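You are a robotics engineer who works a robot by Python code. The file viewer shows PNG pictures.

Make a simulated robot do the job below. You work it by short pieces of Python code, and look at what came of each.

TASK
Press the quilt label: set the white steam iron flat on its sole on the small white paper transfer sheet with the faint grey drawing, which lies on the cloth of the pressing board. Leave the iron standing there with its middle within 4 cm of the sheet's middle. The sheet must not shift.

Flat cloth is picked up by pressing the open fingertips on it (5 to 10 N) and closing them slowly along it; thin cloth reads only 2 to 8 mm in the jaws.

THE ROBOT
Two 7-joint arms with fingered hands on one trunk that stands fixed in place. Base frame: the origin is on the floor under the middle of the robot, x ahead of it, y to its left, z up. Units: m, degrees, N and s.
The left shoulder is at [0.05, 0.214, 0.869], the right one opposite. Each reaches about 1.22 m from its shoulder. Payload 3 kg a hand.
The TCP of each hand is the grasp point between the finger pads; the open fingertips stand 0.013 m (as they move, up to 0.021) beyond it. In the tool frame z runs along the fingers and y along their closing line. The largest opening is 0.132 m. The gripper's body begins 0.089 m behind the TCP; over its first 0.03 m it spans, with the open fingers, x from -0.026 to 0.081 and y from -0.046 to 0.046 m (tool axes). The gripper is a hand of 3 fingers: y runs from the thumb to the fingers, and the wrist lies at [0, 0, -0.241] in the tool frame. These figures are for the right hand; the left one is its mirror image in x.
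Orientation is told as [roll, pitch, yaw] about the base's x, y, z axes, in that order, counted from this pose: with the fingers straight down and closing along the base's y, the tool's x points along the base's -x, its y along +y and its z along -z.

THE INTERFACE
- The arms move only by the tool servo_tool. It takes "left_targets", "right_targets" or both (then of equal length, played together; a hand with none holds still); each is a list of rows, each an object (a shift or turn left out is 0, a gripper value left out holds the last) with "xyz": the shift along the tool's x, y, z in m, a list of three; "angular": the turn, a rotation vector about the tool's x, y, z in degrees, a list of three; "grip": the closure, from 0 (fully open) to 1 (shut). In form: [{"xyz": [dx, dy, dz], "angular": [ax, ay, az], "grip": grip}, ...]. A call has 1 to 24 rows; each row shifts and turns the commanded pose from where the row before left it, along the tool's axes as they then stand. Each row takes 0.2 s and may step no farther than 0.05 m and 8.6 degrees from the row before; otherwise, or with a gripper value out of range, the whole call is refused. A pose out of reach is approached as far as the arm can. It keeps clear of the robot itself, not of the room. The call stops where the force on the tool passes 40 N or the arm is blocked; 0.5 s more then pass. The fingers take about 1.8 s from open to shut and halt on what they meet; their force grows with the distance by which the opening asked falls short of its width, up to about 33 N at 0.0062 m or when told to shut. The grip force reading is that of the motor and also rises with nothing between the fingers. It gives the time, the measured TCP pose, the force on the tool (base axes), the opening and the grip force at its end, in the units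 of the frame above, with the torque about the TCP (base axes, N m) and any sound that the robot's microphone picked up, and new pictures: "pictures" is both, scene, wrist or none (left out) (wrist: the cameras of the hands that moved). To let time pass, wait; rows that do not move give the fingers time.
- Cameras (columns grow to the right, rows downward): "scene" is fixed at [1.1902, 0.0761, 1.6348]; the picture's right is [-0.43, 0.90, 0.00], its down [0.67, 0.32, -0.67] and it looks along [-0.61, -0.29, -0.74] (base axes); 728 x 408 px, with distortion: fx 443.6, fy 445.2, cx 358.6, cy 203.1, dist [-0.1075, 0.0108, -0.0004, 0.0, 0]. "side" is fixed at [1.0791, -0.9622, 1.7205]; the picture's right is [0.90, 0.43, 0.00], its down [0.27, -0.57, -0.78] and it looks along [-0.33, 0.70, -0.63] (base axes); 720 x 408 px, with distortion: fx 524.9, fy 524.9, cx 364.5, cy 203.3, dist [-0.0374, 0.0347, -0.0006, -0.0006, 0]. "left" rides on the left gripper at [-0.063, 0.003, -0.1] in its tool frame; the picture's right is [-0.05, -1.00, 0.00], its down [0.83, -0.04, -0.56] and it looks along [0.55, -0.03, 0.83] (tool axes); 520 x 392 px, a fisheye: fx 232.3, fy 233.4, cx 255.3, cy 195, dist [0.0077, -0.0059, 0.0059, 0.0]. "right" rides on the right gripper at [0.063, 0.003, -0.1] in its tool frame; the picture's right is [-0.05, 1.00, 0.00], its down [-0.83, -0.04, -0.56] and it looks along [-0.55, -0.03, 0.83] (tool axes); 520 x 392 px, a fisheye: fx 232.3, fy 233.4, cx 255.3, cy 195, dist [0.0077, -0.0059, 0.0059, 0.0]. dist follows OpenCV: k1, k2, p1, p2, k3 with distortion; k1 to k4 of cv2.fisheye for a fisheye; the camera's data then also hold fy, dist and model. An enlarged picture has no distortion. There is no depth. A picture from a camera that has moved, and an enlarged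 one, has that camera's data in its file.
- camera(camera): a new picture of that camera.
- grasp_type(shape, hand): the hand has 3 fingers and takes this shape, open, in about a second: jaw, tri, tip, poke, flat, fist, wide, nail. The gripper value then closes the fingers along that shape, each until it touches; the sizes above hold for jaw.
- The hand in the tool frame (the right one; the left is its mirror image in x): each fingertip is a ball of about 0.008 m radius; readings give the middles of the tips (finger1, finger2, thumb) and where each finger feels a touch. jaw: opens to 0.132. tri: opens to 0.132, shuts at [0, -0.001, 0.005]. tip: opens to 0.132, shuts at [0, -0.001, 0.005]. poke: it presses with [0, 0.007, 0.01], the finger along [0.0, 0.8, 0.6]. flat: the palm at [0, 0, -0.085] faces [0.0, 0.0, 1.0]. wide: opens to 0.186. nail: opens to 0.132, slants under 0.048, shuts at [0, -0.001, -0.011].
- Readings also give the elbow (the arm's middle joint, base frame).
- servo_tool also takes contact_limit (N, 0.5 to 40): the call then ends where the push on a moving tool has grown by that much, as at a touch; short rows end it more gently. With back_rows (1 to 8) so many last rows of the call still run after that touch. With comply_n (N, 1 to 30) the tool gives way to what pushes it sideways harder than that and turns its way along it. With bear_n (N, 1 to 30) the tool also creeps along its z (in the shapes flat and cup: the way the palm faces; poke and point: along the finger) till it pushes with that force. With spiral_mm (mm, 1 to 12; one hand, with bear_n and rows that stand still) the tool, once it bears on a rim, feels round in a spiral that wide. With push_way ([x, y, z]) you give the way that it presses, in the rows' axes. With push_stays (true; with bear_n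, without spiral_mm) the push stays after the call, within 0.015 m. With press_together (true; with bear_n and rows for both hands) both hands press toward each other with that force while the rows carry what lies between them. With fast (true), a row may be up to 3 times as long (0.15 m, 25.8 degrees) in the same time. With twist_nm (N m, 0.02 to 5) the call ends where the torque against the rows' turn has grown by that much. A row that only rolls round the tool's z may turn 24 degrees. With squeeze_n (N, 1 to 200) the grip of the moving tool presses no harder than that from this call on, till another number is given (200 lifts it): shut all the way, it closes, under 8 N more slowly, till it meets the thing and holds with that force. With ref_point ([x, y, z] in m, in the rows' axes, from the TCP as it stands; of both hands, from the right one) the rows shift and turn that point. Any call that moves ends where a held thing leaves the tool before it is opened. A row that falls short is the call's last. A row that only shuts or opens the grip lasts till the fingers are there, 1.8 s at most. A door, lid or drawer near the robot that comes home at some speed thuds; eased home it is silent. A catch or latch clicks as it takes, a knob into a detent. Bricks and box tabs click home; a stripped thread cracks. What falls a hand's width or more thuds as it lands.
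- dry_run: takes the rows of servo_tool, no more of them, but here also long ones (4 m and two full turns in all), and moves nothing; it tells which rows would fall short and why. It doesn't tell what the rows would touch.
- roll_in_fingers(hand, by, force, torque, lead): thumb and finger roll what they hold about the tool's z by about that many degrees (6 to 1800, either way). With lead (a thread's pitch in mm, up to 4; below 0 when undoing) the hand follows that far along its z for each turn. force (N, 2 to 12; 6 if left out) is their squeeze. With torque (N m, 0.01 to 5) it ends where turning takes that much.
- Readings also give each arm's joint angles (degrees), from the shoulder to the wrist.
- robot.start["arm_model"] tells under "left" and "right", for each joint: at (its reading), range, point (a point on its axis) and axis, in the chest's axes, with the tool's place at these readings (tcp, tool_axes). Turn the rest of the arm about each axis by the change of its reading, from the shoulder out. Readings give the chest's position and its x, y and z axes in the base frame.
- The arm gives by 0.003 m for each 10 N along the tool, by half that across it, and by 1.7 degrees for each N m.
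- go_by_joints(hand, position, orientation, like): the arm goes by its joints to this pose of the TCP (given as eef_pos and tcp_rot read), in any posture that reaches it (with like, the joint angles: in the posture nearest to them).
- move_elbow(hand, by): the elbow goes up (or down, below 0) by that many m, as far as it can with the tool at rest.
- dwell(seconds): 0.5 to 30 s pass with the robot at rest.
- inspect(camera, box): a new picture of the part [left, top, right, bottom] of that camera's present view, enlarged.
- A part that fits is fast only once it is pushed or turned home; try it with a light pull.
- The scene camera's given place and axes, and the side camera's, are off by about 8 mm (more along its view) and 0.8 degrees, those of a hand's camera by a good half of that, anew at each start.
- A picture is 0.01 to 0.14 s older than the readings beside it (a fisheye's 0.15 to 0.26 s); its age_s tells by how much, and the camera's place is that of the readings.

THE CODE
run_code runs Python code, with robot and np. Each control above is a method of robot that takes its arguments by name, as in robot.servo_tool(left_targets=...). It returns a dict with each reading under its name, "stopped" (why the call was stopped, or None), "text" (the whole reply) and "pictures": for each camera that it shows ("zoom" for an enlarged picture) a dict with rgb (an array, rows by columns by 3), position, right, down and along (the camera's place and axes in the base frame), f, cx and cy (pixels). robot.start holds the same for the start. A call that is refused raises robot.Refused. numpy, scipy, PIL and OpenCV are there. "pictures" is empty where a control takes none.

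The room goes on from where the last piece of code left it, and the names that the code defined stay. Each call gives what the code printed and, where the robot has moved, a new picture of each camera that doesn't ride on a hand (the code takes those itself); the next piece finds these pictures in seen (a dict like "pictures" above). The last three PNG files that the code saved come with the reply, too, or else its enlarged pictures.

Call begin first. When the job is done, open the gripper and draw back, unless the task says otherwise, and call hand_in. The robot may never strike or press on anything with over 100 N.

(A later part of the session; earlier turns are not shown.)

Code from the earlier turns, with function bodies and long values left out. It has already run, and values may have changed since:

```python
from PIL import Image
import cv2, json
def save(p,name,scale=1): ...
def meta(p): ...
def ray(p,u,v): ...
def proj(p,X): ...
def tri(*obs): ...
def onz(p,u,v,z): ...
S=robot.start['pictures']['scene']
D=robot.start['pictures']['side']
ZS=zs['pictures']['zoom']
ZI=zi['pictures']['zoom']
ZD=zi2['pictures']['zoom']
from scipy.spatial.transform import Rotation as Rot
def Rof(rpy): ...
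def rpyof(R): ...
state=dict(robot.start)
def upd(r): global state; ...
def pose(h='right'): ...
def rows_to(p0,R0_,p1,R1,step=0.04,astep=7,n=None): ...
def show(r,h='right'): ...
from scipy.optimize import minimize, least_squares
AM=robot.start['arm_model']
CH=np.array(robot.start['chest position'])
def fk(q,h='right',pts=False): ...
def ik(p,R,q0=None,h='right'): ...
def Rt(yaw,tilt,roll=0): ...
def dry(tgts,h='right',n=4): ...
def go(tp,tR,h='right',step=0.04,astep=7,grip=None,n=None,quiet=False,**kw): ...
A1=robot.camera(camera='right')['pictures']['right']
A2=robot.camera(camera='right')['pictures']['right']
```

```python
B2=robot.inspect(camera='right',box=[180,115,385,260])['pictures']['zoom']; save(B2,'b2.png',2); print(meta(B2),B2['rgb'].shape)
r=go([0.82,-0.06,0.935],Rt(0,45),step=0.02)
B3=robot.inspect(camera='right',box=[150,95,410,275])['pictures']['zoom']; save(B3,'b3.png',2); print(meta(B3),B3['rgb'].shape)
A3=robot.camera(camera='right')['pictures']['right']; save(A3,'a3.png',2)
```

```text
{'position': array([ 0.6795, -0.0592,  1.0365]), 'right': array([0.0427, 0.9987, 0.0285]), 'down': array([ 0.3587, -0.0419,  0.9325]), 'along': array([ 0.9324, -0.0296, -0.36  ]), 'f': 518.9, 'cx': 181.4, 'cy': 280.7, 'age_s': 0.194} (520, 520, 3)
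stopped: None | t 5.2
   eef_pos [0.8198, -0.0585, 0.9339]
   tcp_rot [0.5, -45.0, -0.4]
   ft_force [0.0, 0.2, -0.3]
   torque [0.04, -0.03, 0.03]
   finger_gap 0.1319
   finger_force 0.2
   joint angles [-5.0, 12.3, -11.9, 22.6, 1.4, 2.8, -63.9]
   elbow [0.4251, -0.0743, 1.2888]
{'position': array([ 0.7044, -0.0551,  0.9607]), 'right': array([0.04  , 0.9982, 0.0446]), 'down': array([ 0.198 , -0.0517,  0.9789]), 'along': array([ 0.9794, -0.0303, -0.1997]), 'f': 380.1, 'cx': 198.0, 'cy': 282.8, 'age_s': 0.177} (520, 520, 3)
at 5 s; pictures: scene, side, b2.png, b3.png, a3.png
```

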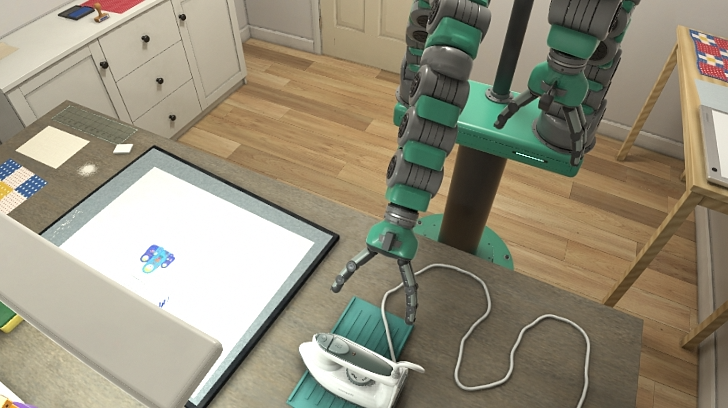

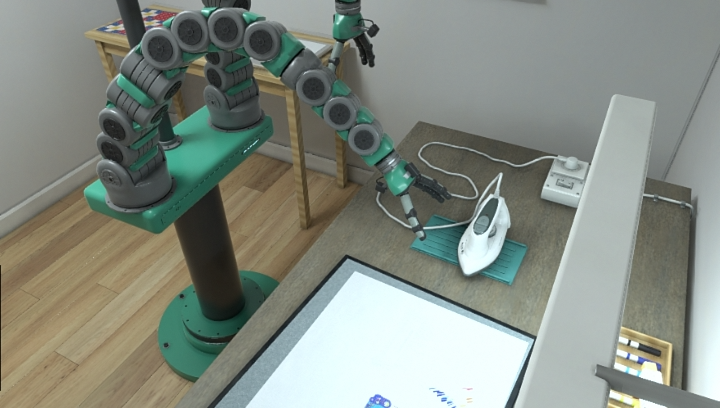

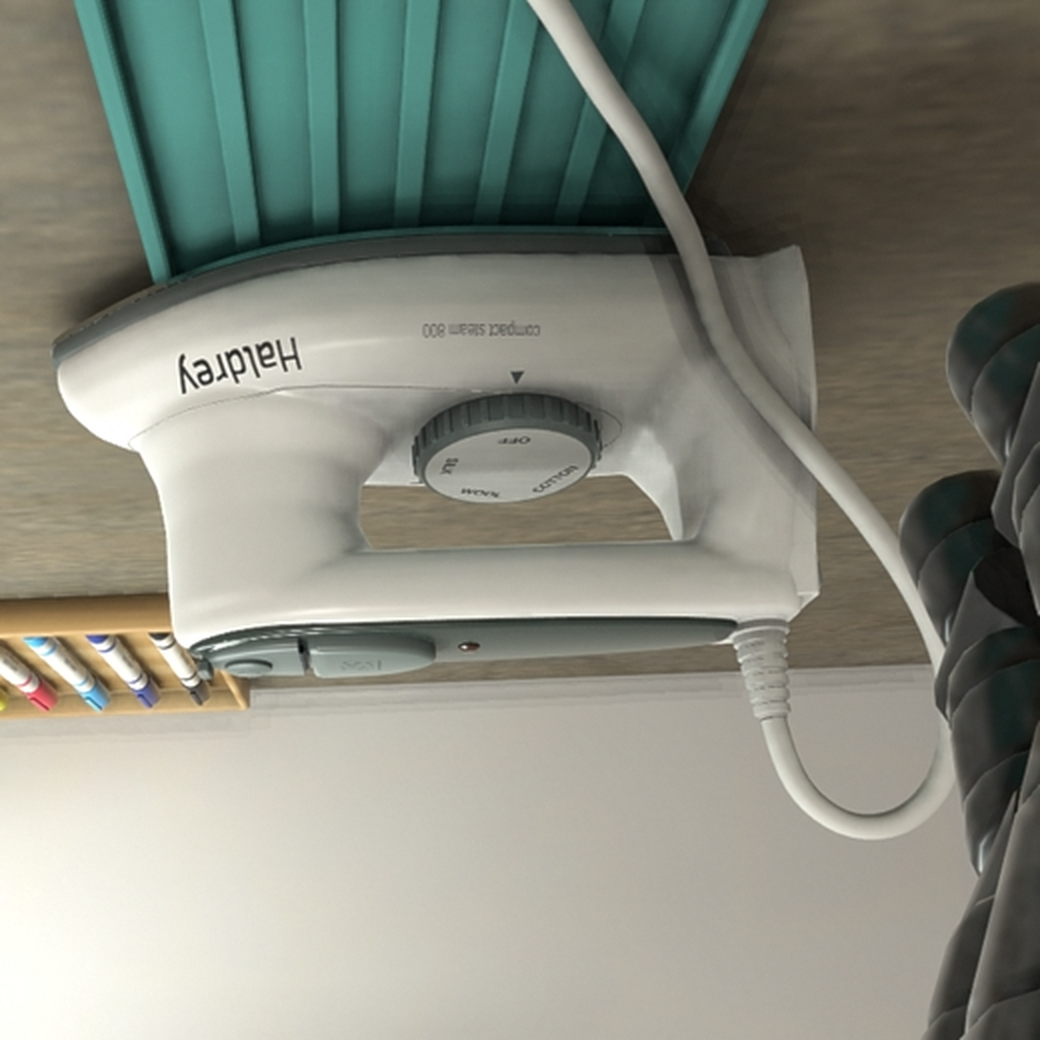

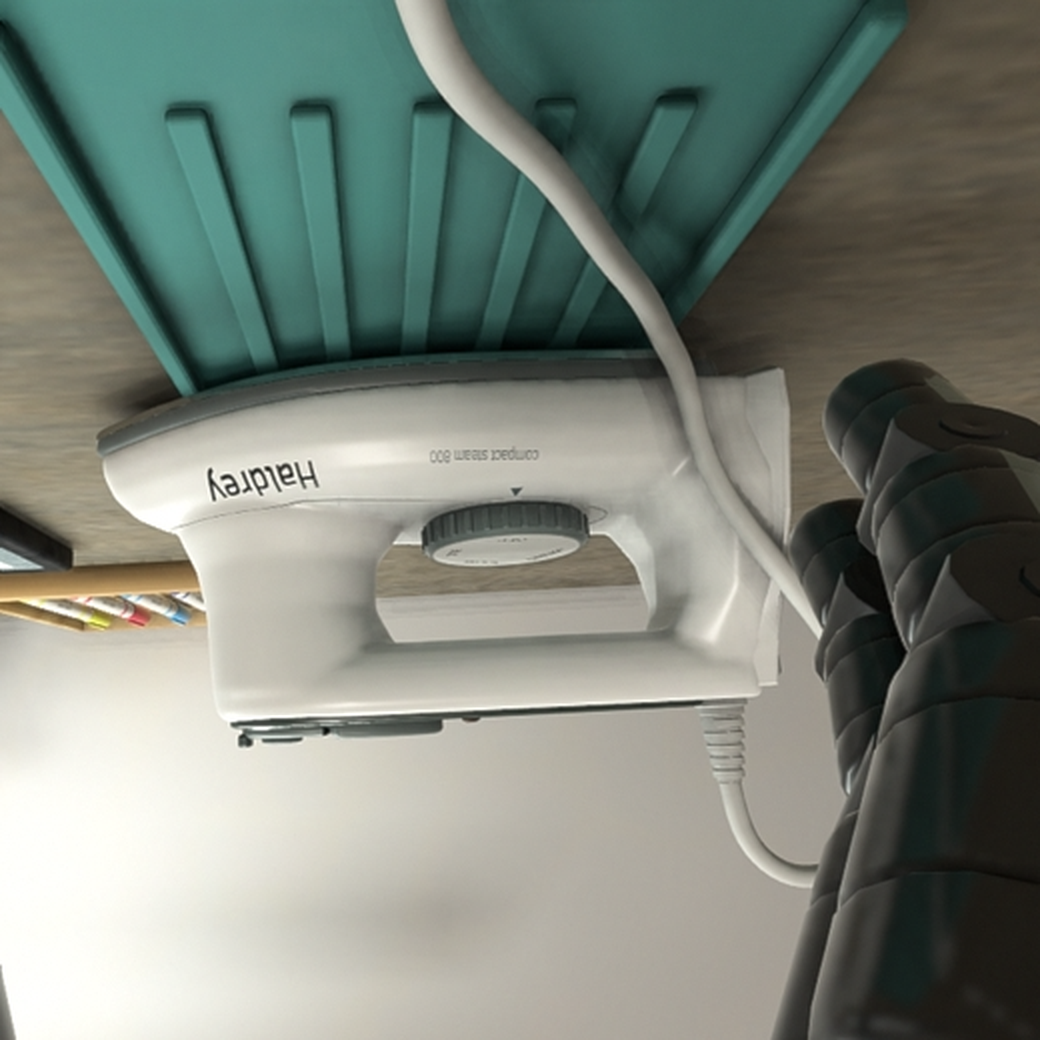

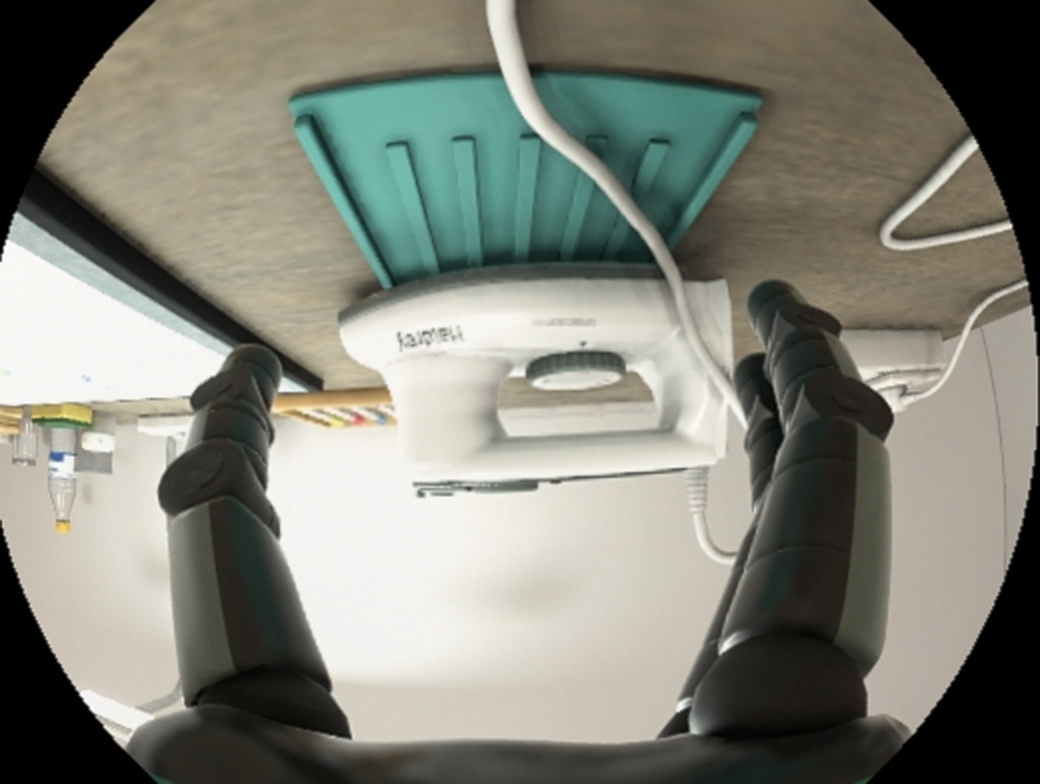

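```python
h2=lambda P,u,v:(P,(u-0.5)/2,(v-0.5)/2)
print('led hand only',tri(h2(B2,468,646),h2(B3,470,717)))
print('led all',tri(h2(B2,468,646),h2(B3,470,717),(ZI,343,216),(ZD,394,167)))
print('led hand+scene',tri(h2(B2,468,646),h2(B3,470,717),(ZI,343,216)))
print('led hand+side',tri(h2(B2,468,646),h2(B3,470,717),(ZD,394,167)))
print('led 3 hand',tri(h2(B2,468,646),h2(B3,470,717),h2(A1,622,443)))
print('arrow',tri(h2(B2,517,377),h2(B3,516,491)))
print('boot top',tri(h2(B2,772,718),h2(B3,731,783)))
print('nose',tri(h2(B2,54,350),h2(B3,98,440)))
print('heel near low',tri(h2(B2,797,246),h2(B3,782,369)))
print('mat nr',tri(h2(A2,383,94),h2(A3,289,102),h2(A1,521,223)))
print('mat nl',tri(h2(A2,690,99),h2(A3,762,94),h2(A1,686,230)))
def onx(p,u,v,x):
    o,d=ray(p,u,v); return (o+d*(x-o[0])/d[0]).round(4)
for nm,uv in dict(top_led=(470,714),under_mid=(500,638),under_front=(392,643),under_back=(650,631),open_front=(374,590),open_back=(648,590),dial_top=(505,550),dial_l=(422,545),dial_r=(590,530),btn_end=(442,725),nose=(98,440),top_front=(225,722),top_back=(760,698)).items():
    print(nm,onx(*h2(B3,*uv),0.94))
```

```text
led hand only (array([ 0.9402, -0.0416,  0.9605]), [0.0006, 0.0006])
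led all (array([ 0.9382, -0.0451,  0.9628]), [0.0043, 0.0036, 0.0094, 0.005])
led hand+scene (array([ 0.9332, -0.0459,  0.9622]), [0.0045, 0.0037, 0.0079])
led hand+side (array([ 0.9423, -0.0412,  0.9605]), [0.0007, 0.0009, 0.0009])
led 3 hand (array([ 0.931 , -0.0397,  0.9623]), [0.002, 0.0035, 0.005])
arrow (array([ 0.9097, -0.0266,  0.8992]), [0.0005, 0.0005])
boot top (array([0.9384, 0.0327, 0.9827]), [0.0003, 0.0003])
nose (array([ 0.9354, -0.1567,  0.8669]), [0.0011, 0.0011])
heel near low (array([0.8968, 0.0442, 0.8733]), [0.0001, 0.0001])
mat nr (array([ 0.7818, -0.1116,  0.8655]), [0.0007, 0.0005, 0.0002])
mat nl (array([0.7943, 0.022 , 0.8558]), [0.0011, 0.0003, 0.0013])
top_led [ 0.94   -0.0422  0.9596]
under_mid [ 0.94   -0.0315  0.937 ]
under_front [ 0.94   -0.0649  0.9369]
under_back [0.94   0.0145 0.9371]
open_front [ 0.94   -0.0698  0.92  ]
open_back [0.94   0.0153 0.9243]
dial_top [ 0.94   -0.0279  0.9093]
dial_l [ 0.94   -0.054   0.9063]
dial_r [ 9.400e-01 -7.000e-04  9.043e-01]
btn_end [ 0.94   -0.0508  0.9624]
nose [ 0.94   -0.1598  0.8646]
top_front [ 0.94   -0.1171  0.9586]
top_back [0.94   0.0448 0.9588]
at 5 s; pictures: none, as the robot has not moved
```

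```python
def tips(h='right'):
    p,R=pose(h); return np.array([p+R@np.array(t) for t in state[h+'_fingertips']])
def overlay(P,pts,name,scale=2,rad=None):
    im=cv2.resize(np.ascontiguousarray(P['rgb']).astype(np.uint8),None,fx=scale,fy=scale,interpolation=cv2.INTER_CUBIC)
    for X in pts:
        u=proj(P,X)*scale+(scale-1)/2
        rr=3 if rad is None else int(rad*P['f']*scale/np.linalg.norm(np.array(X)-P['position']))
        cv2.circle(im,(int(round(u[0])),int(round(u[1]))),rr,(255,0,0),1)
    Image.fromarray(im).save(name)
T3=tips(); print(T3)
C1=robot.inspect(camera='scene',box=[315,255,435,335])['pictures']['zoom']
C2=robot.inspect(camera='side',box=[385,175,475,250])['pictures']['zoom']
overlay(C1,T3,'c1.png',rad=0.008); overlay(C2,T3,'c2.png',rad=0.008); overlay(A3,T3,'c3.png',rad=0.008)
print([proj(C1,t)*2 for t in T3],[proj(C2,t)*2 for t in T3],[proj(A3,t)*2 for t in T3])
```

```text
[[ 0.81582944  0.01517733  0.92212136]
 [ 0.83216304  0.01486068  0.93887855]
 [ 0.82320393 -0.13368434  0.93067837]]
[array([1165.37388191,  674.70608408]), array([1140.15477458,  707.87821589]), array([378.68816915, 361.71061414])] [array([822.5446861, 265.5402035]), array([899.82950851, 226.7278676 ]), array([618.4980307 , 657.73585032])] [array([772.32020188, 320.24438948]), array([755.49435429, 391.06142664]), array([258.53666264, 383.91687753])]
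at 5 s; pictures: c1.png, c2.png, c3.png
```

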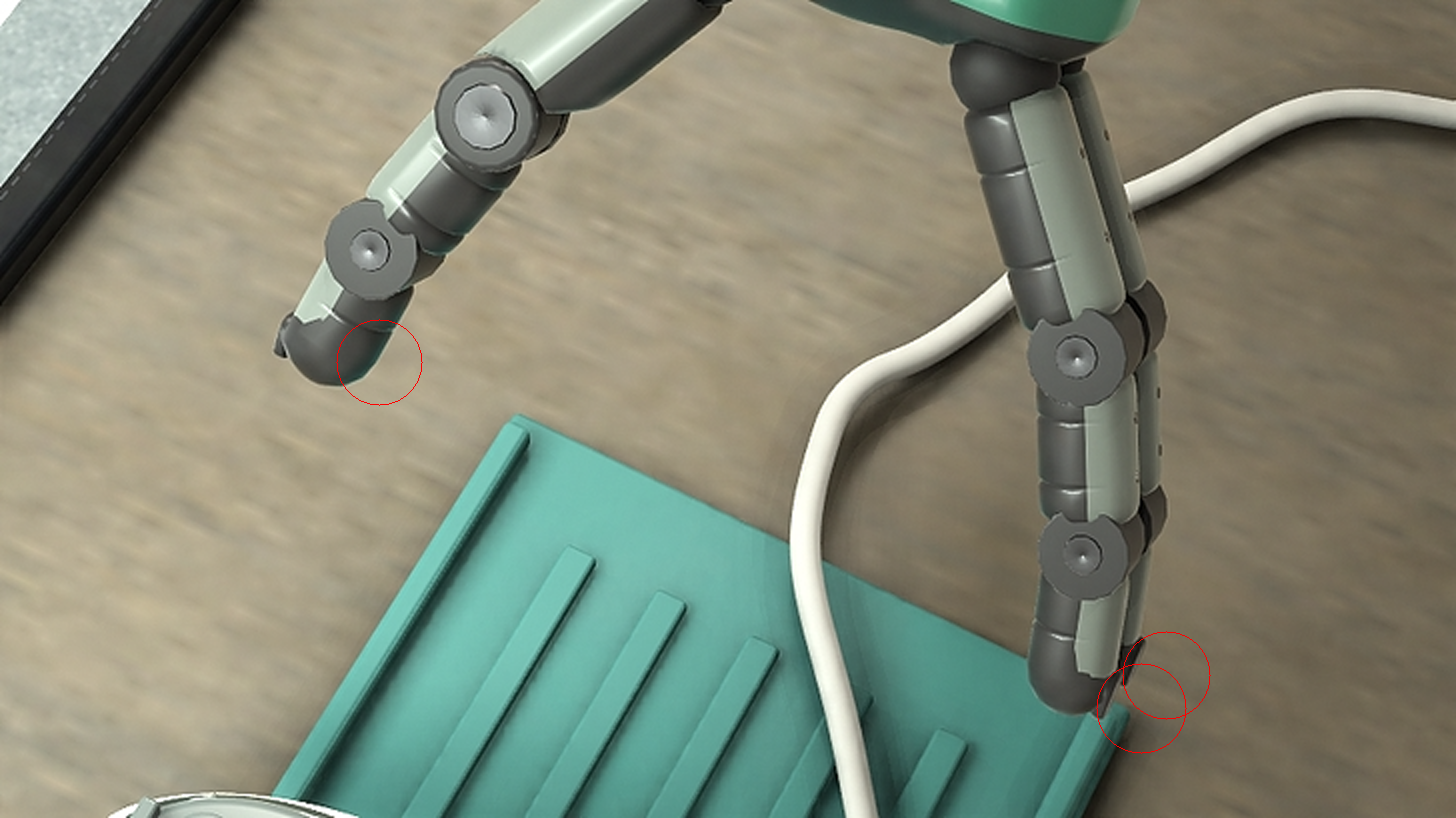

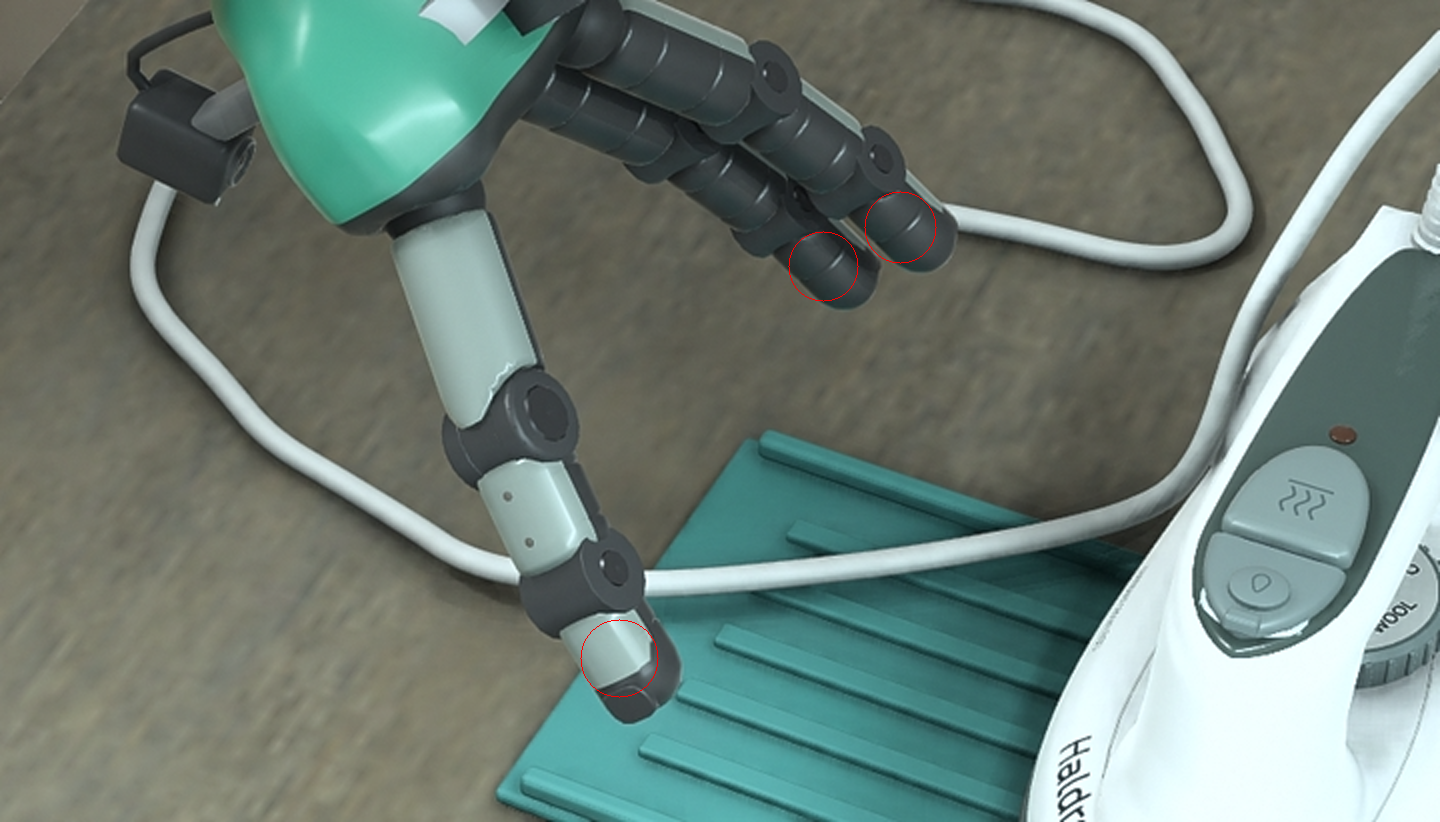

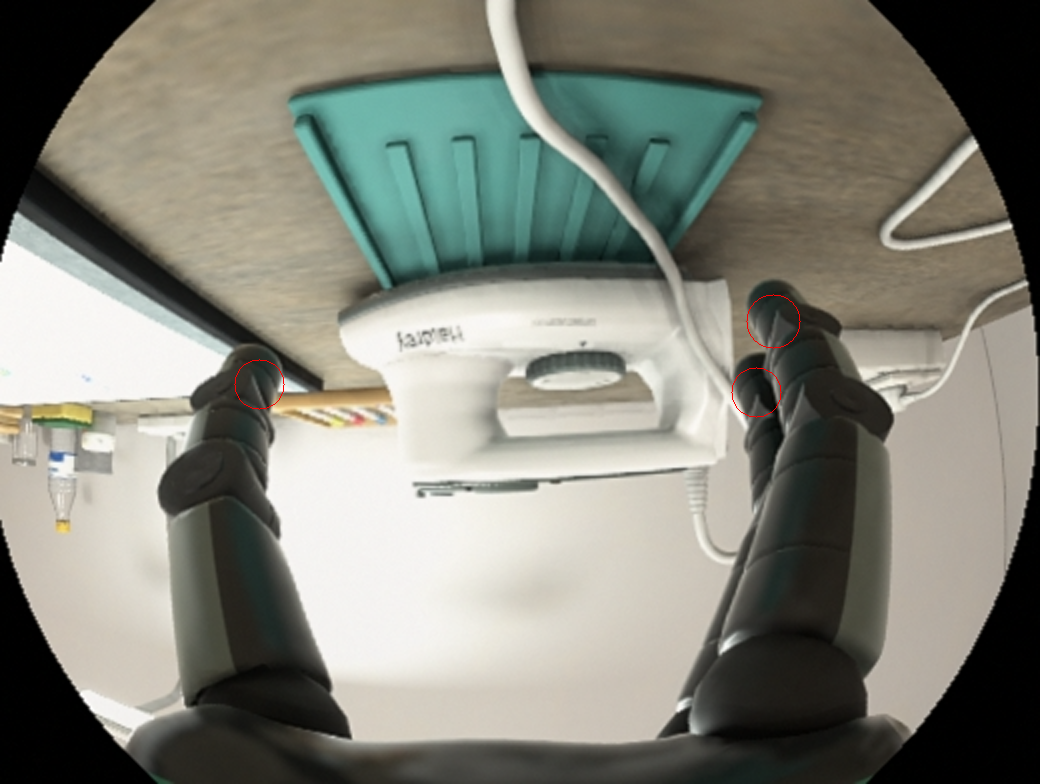

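```python
def camof(P):
    pos=np.array(P['position'])
    if np.linalg.norm(pos-S['position'])<1e-3: return 0
    if np.linalg.norm(pos-D['position'])<1e-3: return 1
    return P.get('cam',2)
CAL=np.zeros((4,6))
def cor(P,cal=None):
    c=(CAL if cal is None else cal)[camof(P)]
    M=np.array([P['right'],P['down'],P['along']]).T
    U,_,Vt=np.linalg.svd(M); M=U@Vt
    Q=dict(P); Q['position']=np.array(P['position'])+M@c[:3]
    M2=M@Rot.from_rotvec(c[3:]).as_matrix(); Q['right'],Q['down'],Q['along']=M2.T
    return Q
OBS={'led':[(ZI,343,216),(ZD,394,167),h2(B2,468,646),h2(B3,470,717),h2(A1,622,443),h2(C2,1343,435)],
'matnr':[h2(A2,383,94),h2(A3,289,102),h2(A1,521,223),h2(C1,517,415),h2(C2,497,793)],
'matnl':[(ZI,546,118),h2(A2,690,99),h2(A3,762,94),h2(A1,686,230),h2(C2,748,440)],
'rib1':[h2(C1,579,555),h2(C2,645,742),h2(B3,186,114),h2(A2,448,134)],
'rib2':[h2(C1,671,599),h2(C2,684,688),h2(B3,310,108),h2(A2,492,132)],
'rib3':[h2(C1,763,647),h2(C2,722,633),h2(B3,432,106)],
'rib5':[h2(C1,952,738),h2(C2,794,528),h2(B3,677,100),h2(A2,624,137)],
'cloth':[(ZS,710,90),h2(A1,327,155),(D,354,271)],
'boottop':[h2(B2,772,718),h2(B3,731,783),(ZD,427,90)],
'arrow':[h2(B2,517,377),h2(B3,516,491)],
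'steam':[(ZI,292,188),h2(C2,1305,500),h2(B2,362,665)],
'spray':[(ZI,240,163),h2(C2,1260,583),h2(B2,248,667)],
}
KN=[(T3[2],h2(C1,333,339)),(T3[1],h2(C1,1074,668)),(T3[0],h2(C2,841,272)),(T3[1],h2(C2,920,235)),(T3[2],h2(C2,640,675)),
    (T3[0],h2(A3,774,308)),(T3[1],h2(A3,757,379)),(T3[2],h2(A3,253,371))]
def BA():
    global CAL,PT
    names=list(OBS); X0=np.array([tri(*OBS[n])[0] for n in names])
    sig=np.array([[.006,.006,.01,.01,.01,.01]]*2+[[.003,.003,.004,.006,.006,.006]]*2)
    def err(X,o,cal):
        oo,d=ray(cor(o[0],cal),o[1],o[2]); return np.cross(X-oo,d)
    def f(x):
        cal=x[:24].reshape(4,6); X=x[24:].reshape(-1,3); r=[(cal/sig).ravel()]
        for n,Xi in zip(names,X):
            for o in OBS[n]: r.append(err(Xi,o,cal)/0.001)
        for Xk,o in KN: r.append(err(Xk,o,cal)/0.0008)
        return np.concatenate(r)
    s=least_squares(f,np.r_[CAL.ravel(),X0.ravel()],loss='soft_l1',max_nfev=30)
    CAL=s.x[:24].reshape(4,6); PT=dict(zip(names,s.x[24:].reshape(-1,3)))
    print(np.c_[CAL[:,:3]*1000,np.degrees(CAL[:,3:])].round(2))
    for n in names: print(n,PT[n].round(4),[round(1000*np.linalg.norm(err(PT[n],o,CAL)),1) for o in OBS[n]])
    print([round(1000*np.linalg.norm(err(X,o,CAL)),1) for X,o in KN])
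BA()
```

```text
[[  5.07   1.38 -18.94   0.02   0.35   0.16]
 [  0.36  -3.33   9.29  -0.09  -0.16  -0.16]
 [  2.88   3.47   2.51  -0.05  -0.77   0.14]
 [ -0.     0.    -0.     0.    -0.    -0.  ]]
led [ 0.9372 -0.042   0.964 ] [np.float64(0.4), np.float64(0.4), np.float64(1.0), np.float64(1.1), np.float64(4.8), np.float64(0.4)]
matnr [ 0.7881 -0.1128  0.8634] [np.float64(1.1), np.float64(0.8), np.float64(0.6), np.float64(0.2), np.float64(0.4)]
matnl [0.7963 0.0198 0.8627] [np.float64(0.3), np.float64(0.8), np.float64(1.1), np.float64(1.3), np.float64(0.7)]
rib1 [ 0.8122 -0.0876  0.8664] [np.float64(0.2), np.float64(0.2), np.float64(0.6), np.float64(0.4)]
rib2 [ 0.8135 -0.0678  0.8662] [np.float64(0.2), np.float64(0.3), np.float64(0.6), np.float64(0.4)]
rib3 [ 0.8149 -0.0478  0.866 ] [np.float64(0.1), np.float64(0.5), np.float64(0.5)]
rib5 [ 0.8175 -0.0081  0.8666] [np.float64(0.1), np.float64(0.1), np.float64(0.7), np.float64(0.7)]
cloth [ 0.7109 -0.245   0.8741] [np.float64(0.2), np.float64(1.0), np.float64(1.2)]
boottop [0.9394 0.0305 0.9854] [np.float64(0.5), np.float64(0.2), np.float64(0.7)]
arrow [ 0.9121 -0.0273  0.9026] [np.float64(0.2), np.float64(0.2)]
steam [ 0.9368 -0.0696  0.9688] [np.float64(0.1), np.float64(0.2), np.float64(0.3)]
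spray [ 0.9359 -0.0981  0.9688] [np.float64(0.3), np.float64(0.4), np.float64(0.2)]
[np.float64(0.5), np.float64(0.3), np.float64(0.7), np.float64(0.4), np.float64(1.2), np.float64(0.8), np.float64(0.4), np.float64(0.6)]
at 5 s; pictures: none, as the robot has not moved
```

```python
cs=np.array([onz(cor(ZS),*uv,0.874) for uv in [(262,143),(491,271),(378,404),(148,265)]])
print(cs,cs.mean(0))
for nm,uv in dict(top_led=(470,714),under_mid=(500,638),under_front=(392,643),open_front=(374,590),open_back=(648,590),dial_top=(505,550),dial_l=(422,545),dial_r=(590,530),btn_end=(442,725),nose=(98,440),top_front=(225,722),top_back=(760,698)).items():
    o=h2(B3,*uv); print(nm,onx(cor(o[0]),o[1],o[2],0.937))
for tilt in (24,26,28,30):
    Rg=Rt(88.5,tilt); G=np.array([0.940,-0.04,0.945])
    Rp=Rot.from_euler('z',-5,degrees=True).as_matrix()@Rg
    print(tilt,dry([([0.80,-0.05,1.06],Rt(0,30)),([0.80,-0.05,1.06],Rg),(G-0.07*Rg[:,2],Rg),(G,Rg),(G+[-0.005,0,0.04],Rg),([0.895,-0.35,0.985],Rp),([0.895,-0.35,0.95],Rp)],n=3)[:330])
```

```text
[[ 0.8434 -0.4446  0.874 ]
 [ 0.8579 -0.2901  0.874 ]
 [ 0.9421 -0.2982  0.874 ]
 [ 0.9283 -0.449   0.874 ]] [ 0.892925 -0.370475  0.874   ]
top_led [ 0.937  -0.043   0.9627]
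under_mid [ 0.937  -0.0326  0.9407]
under_front [ 0.937  -0.0651  0.9406]
open_front [ 0.937  -0.07    0.9241]
open_back [0.937  0.0126 0.9285]
dial_top [ 0.937  -0.0292  0.9138]
dial_l [ 0.937  -0.0545  0.9108]
dial_r [ 0.937  -0.0028  0.909 ]
btn_end [ 0.937  -0.0514  0.9655]
nose [ 0.937  -0.1582  0.8697]
top_front [ 0.937  -0.1162  0.9617]
top_back [0.937  0.0411 0.9619]
24 right hand would fall short: row 10, 11, 12, 13, 14, 15, 16 (row 10: the arm can't take that pose from this posture; short by 0.012 m and 0.0 degrees; another posture of the arm reaches the last pose)
26 right hand would fall short: row 15 (row 15: the arm can't take that pose from this posture; short by 0.014 m and 0.0 degrees; another posture of the arm reaches the last pose)
28 every row is in reach
30 every row is in reach
at 5 s; pictures: scene, side
```

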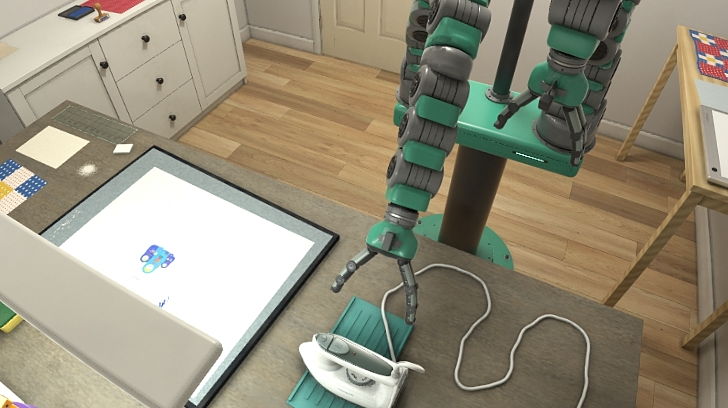

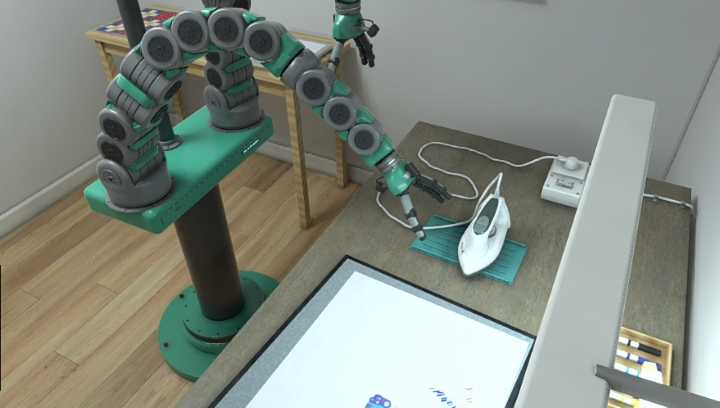

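```python
Rz=lambda a:Rot.from_euler('z',a,degrees=True).as_matrix()
Rg=Rz(-1.5)@Rt(90,29)
r=go([0.79,-0.05,1.06],Rt(0,30),step=0.03,quiet=True); print(r['stopped'])
r=go([0.82,-0.04,1.07],Rg,step=0.03)
r=upd(robot.servo_tool(right_targets=[{'grip':0.77}])); show(r); print(r['right_fingertips'])
T4=tips(); c=proj(D,T4.mean(0)); print(c)
E1=robot.inspect(camera='side',box=[int(c[0]-70),int(c[1]-65),int(c[0]+40),int(c[1]+20)])['pictures']['zoom']
overlay(cor(E1),T4,'c1.png',rad=0.008)
A4=robot.camera(camera='right')['pictures']['right']; overlay(cor(A4),T4,'c2.png',rad=0.008)
```

```text
None
stopped: None | t 9.7
   eef_pos [0.8185, -0.0409, 1.0697]
   tcp_rot [-28.9, -0.1, 88.6]
   ft_force [0.8, -0.4, -0.4]
   torque [-0.01, -0.04, 0.0]
   finger_gap 0.1319
   finger_force 0.0
   joint angles [-17.0, 13.7, 0.5, 12.2, -10.3, 20.8, -160.0]
   elbow [0.4409, -0.1034, 1.3569]
stopped: None | t 12.2
   eef_pos [0.8186, -0.0411, 1.0699]
   tcp_rot [-29.0, -0.1, 88.3]
   ft_force [-0.1, 0.3, 0.1]
   torque [-0.01, 0.0, -0.05]
   finger_gap 0.0283
   finger_force 0.1
   joint angles [-16.9, 13.7, 0.5, 12.2, -10.3, 20.8, -159.8]
   elbow [0.4409, -0.1034, 1.3569]
[[0.0117, 0.0207, 0.0049], [-0.0123, 0.0205, 0.0043], [0.0007, -0.0239, 0.0041]]
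[436.72685503 163.4320137 ]
at 12 s; pictures: scene, side, c1.png, c2.png
```

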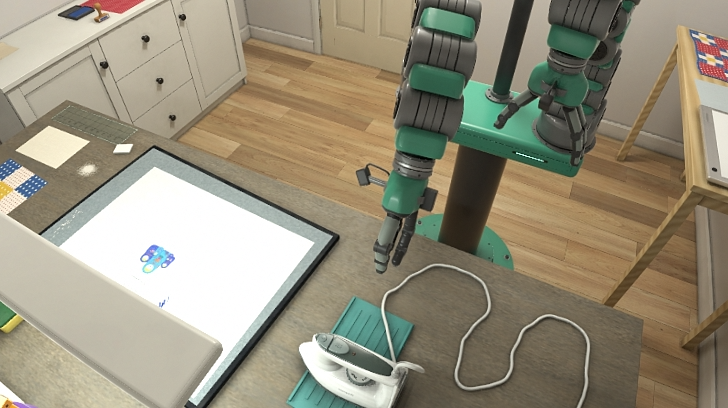

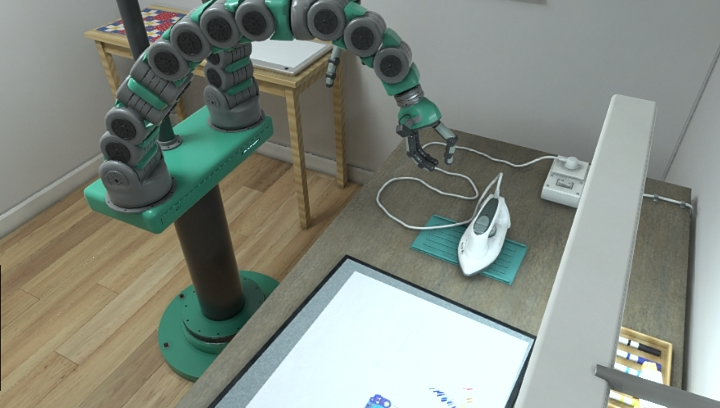

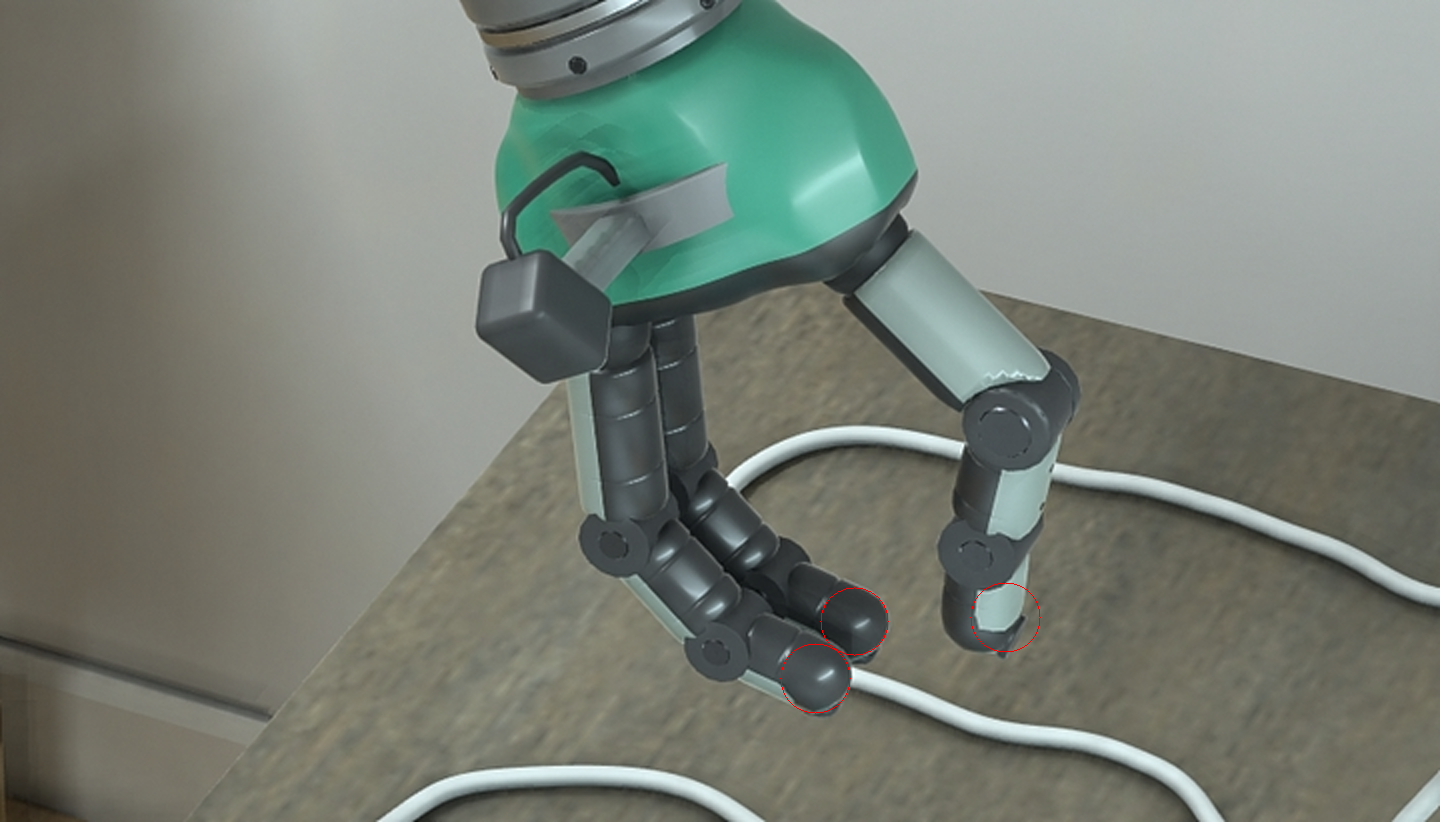

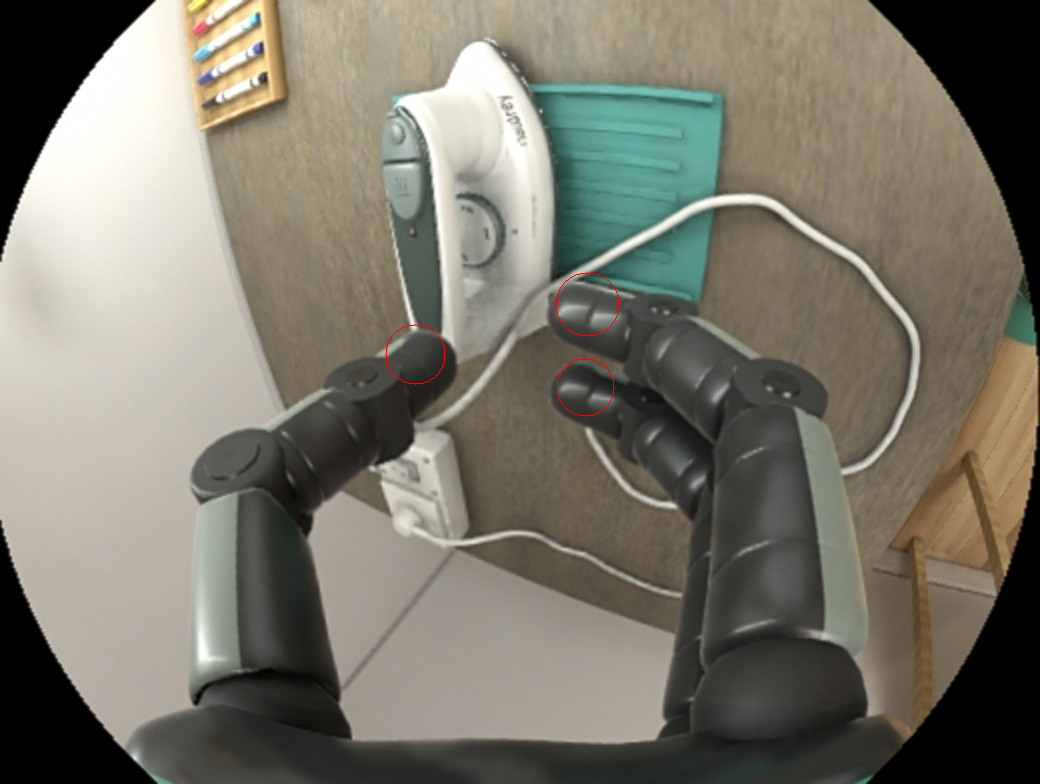

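```python
def co(o): return (cor(o[0]),o[1],o[2])
p,R=pose()
for nm,a,b in [('fPIP',(612,545),(781,384)),('fDIP',(716,651),(660,306)),('tPIP',(1005,432),(232,458)),('tDIP',(974,553),(360,376)),('f1tip',(816,678),(581,313)),('ttip',(978,617),(424,362))]:
    X,e=tri(co(h2(E1,*a)),co(h2(A4,*b))); print(nm,(R.T@(X-p)).round(4),e)
print('led pred',proj(cor(A4),PT['led'])*2)
r=upd(robot.servo_tool(right_targets=[{'grip':0.55}])); print(r['right_finger_gap'],r['right_fingertips'])
G0=np.array([0.940,-0.04,0.945])
r=go(G0-0.075*Rg[:,2],Rg,step=0.02)
T5=tips()
A5=robot.camera(camera='right')['pictures']['right']; overlay(cor(A5),T5,'c2.png',rad=0.008)
E2=robot.inspect(camera='side',box=[410,130,540,285])['pictures']['zoom']; overlay(cor(E2),T5,'c1.png',rad=0.008)
B5=robot.inspect(camera='right',box=[160,20,340,200])['pictures']['zoom']; overlay(cor(B5),[PT['led'],PT['arrow'],PT['steam'],PT['spray']],'c3.png')
```

```text
fPIP [ 0.0158  0.0513 -0.0391] [0.0011, 0.0011]
fDIP [ 0.0181  0.0359 -0.0098] [0.0013, 0.0013]
tPIP [ 0.0101 -0.0484 -0.0449] [0.0015, 0.0015]
tDIP [ 0.0095 -0.0298 -0.0179] [0.0015, 0.0015]
f1tip [0.0101 0.0201 0.0052] [0.0012, 0.0012]
ttip [ 0.0014 -0.0198  0.0011] [0.0018, 0.0018]
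led pred [416.59582406 232.08738579]
0.0581 [[0.0116, 0.037, 0.005], [-0.0124, 0.0374, 0.0049], [-0.0003, -0.0376, 0.004]]
stopped: None | t 14.9
   eef_pos [0.9053, -0.0386, 1.0114]
   tcp_rot [-28.7, -0.1, 88.3]
   ft_force [0.3, -0.4, 0.1]
   torque [-0.01, 0.05, 0.0]
   finger_gap 0.0584
   finger_force 0.0
   joint angles [-16.2, 20.3, 1.1, 5.1, -8.9, 23.7, -163.5]
   elbow [0.5193, -0.0878, 1.2665]
at 15 s; pictures: scene, side, c2.png, c1.png, c3.png
```

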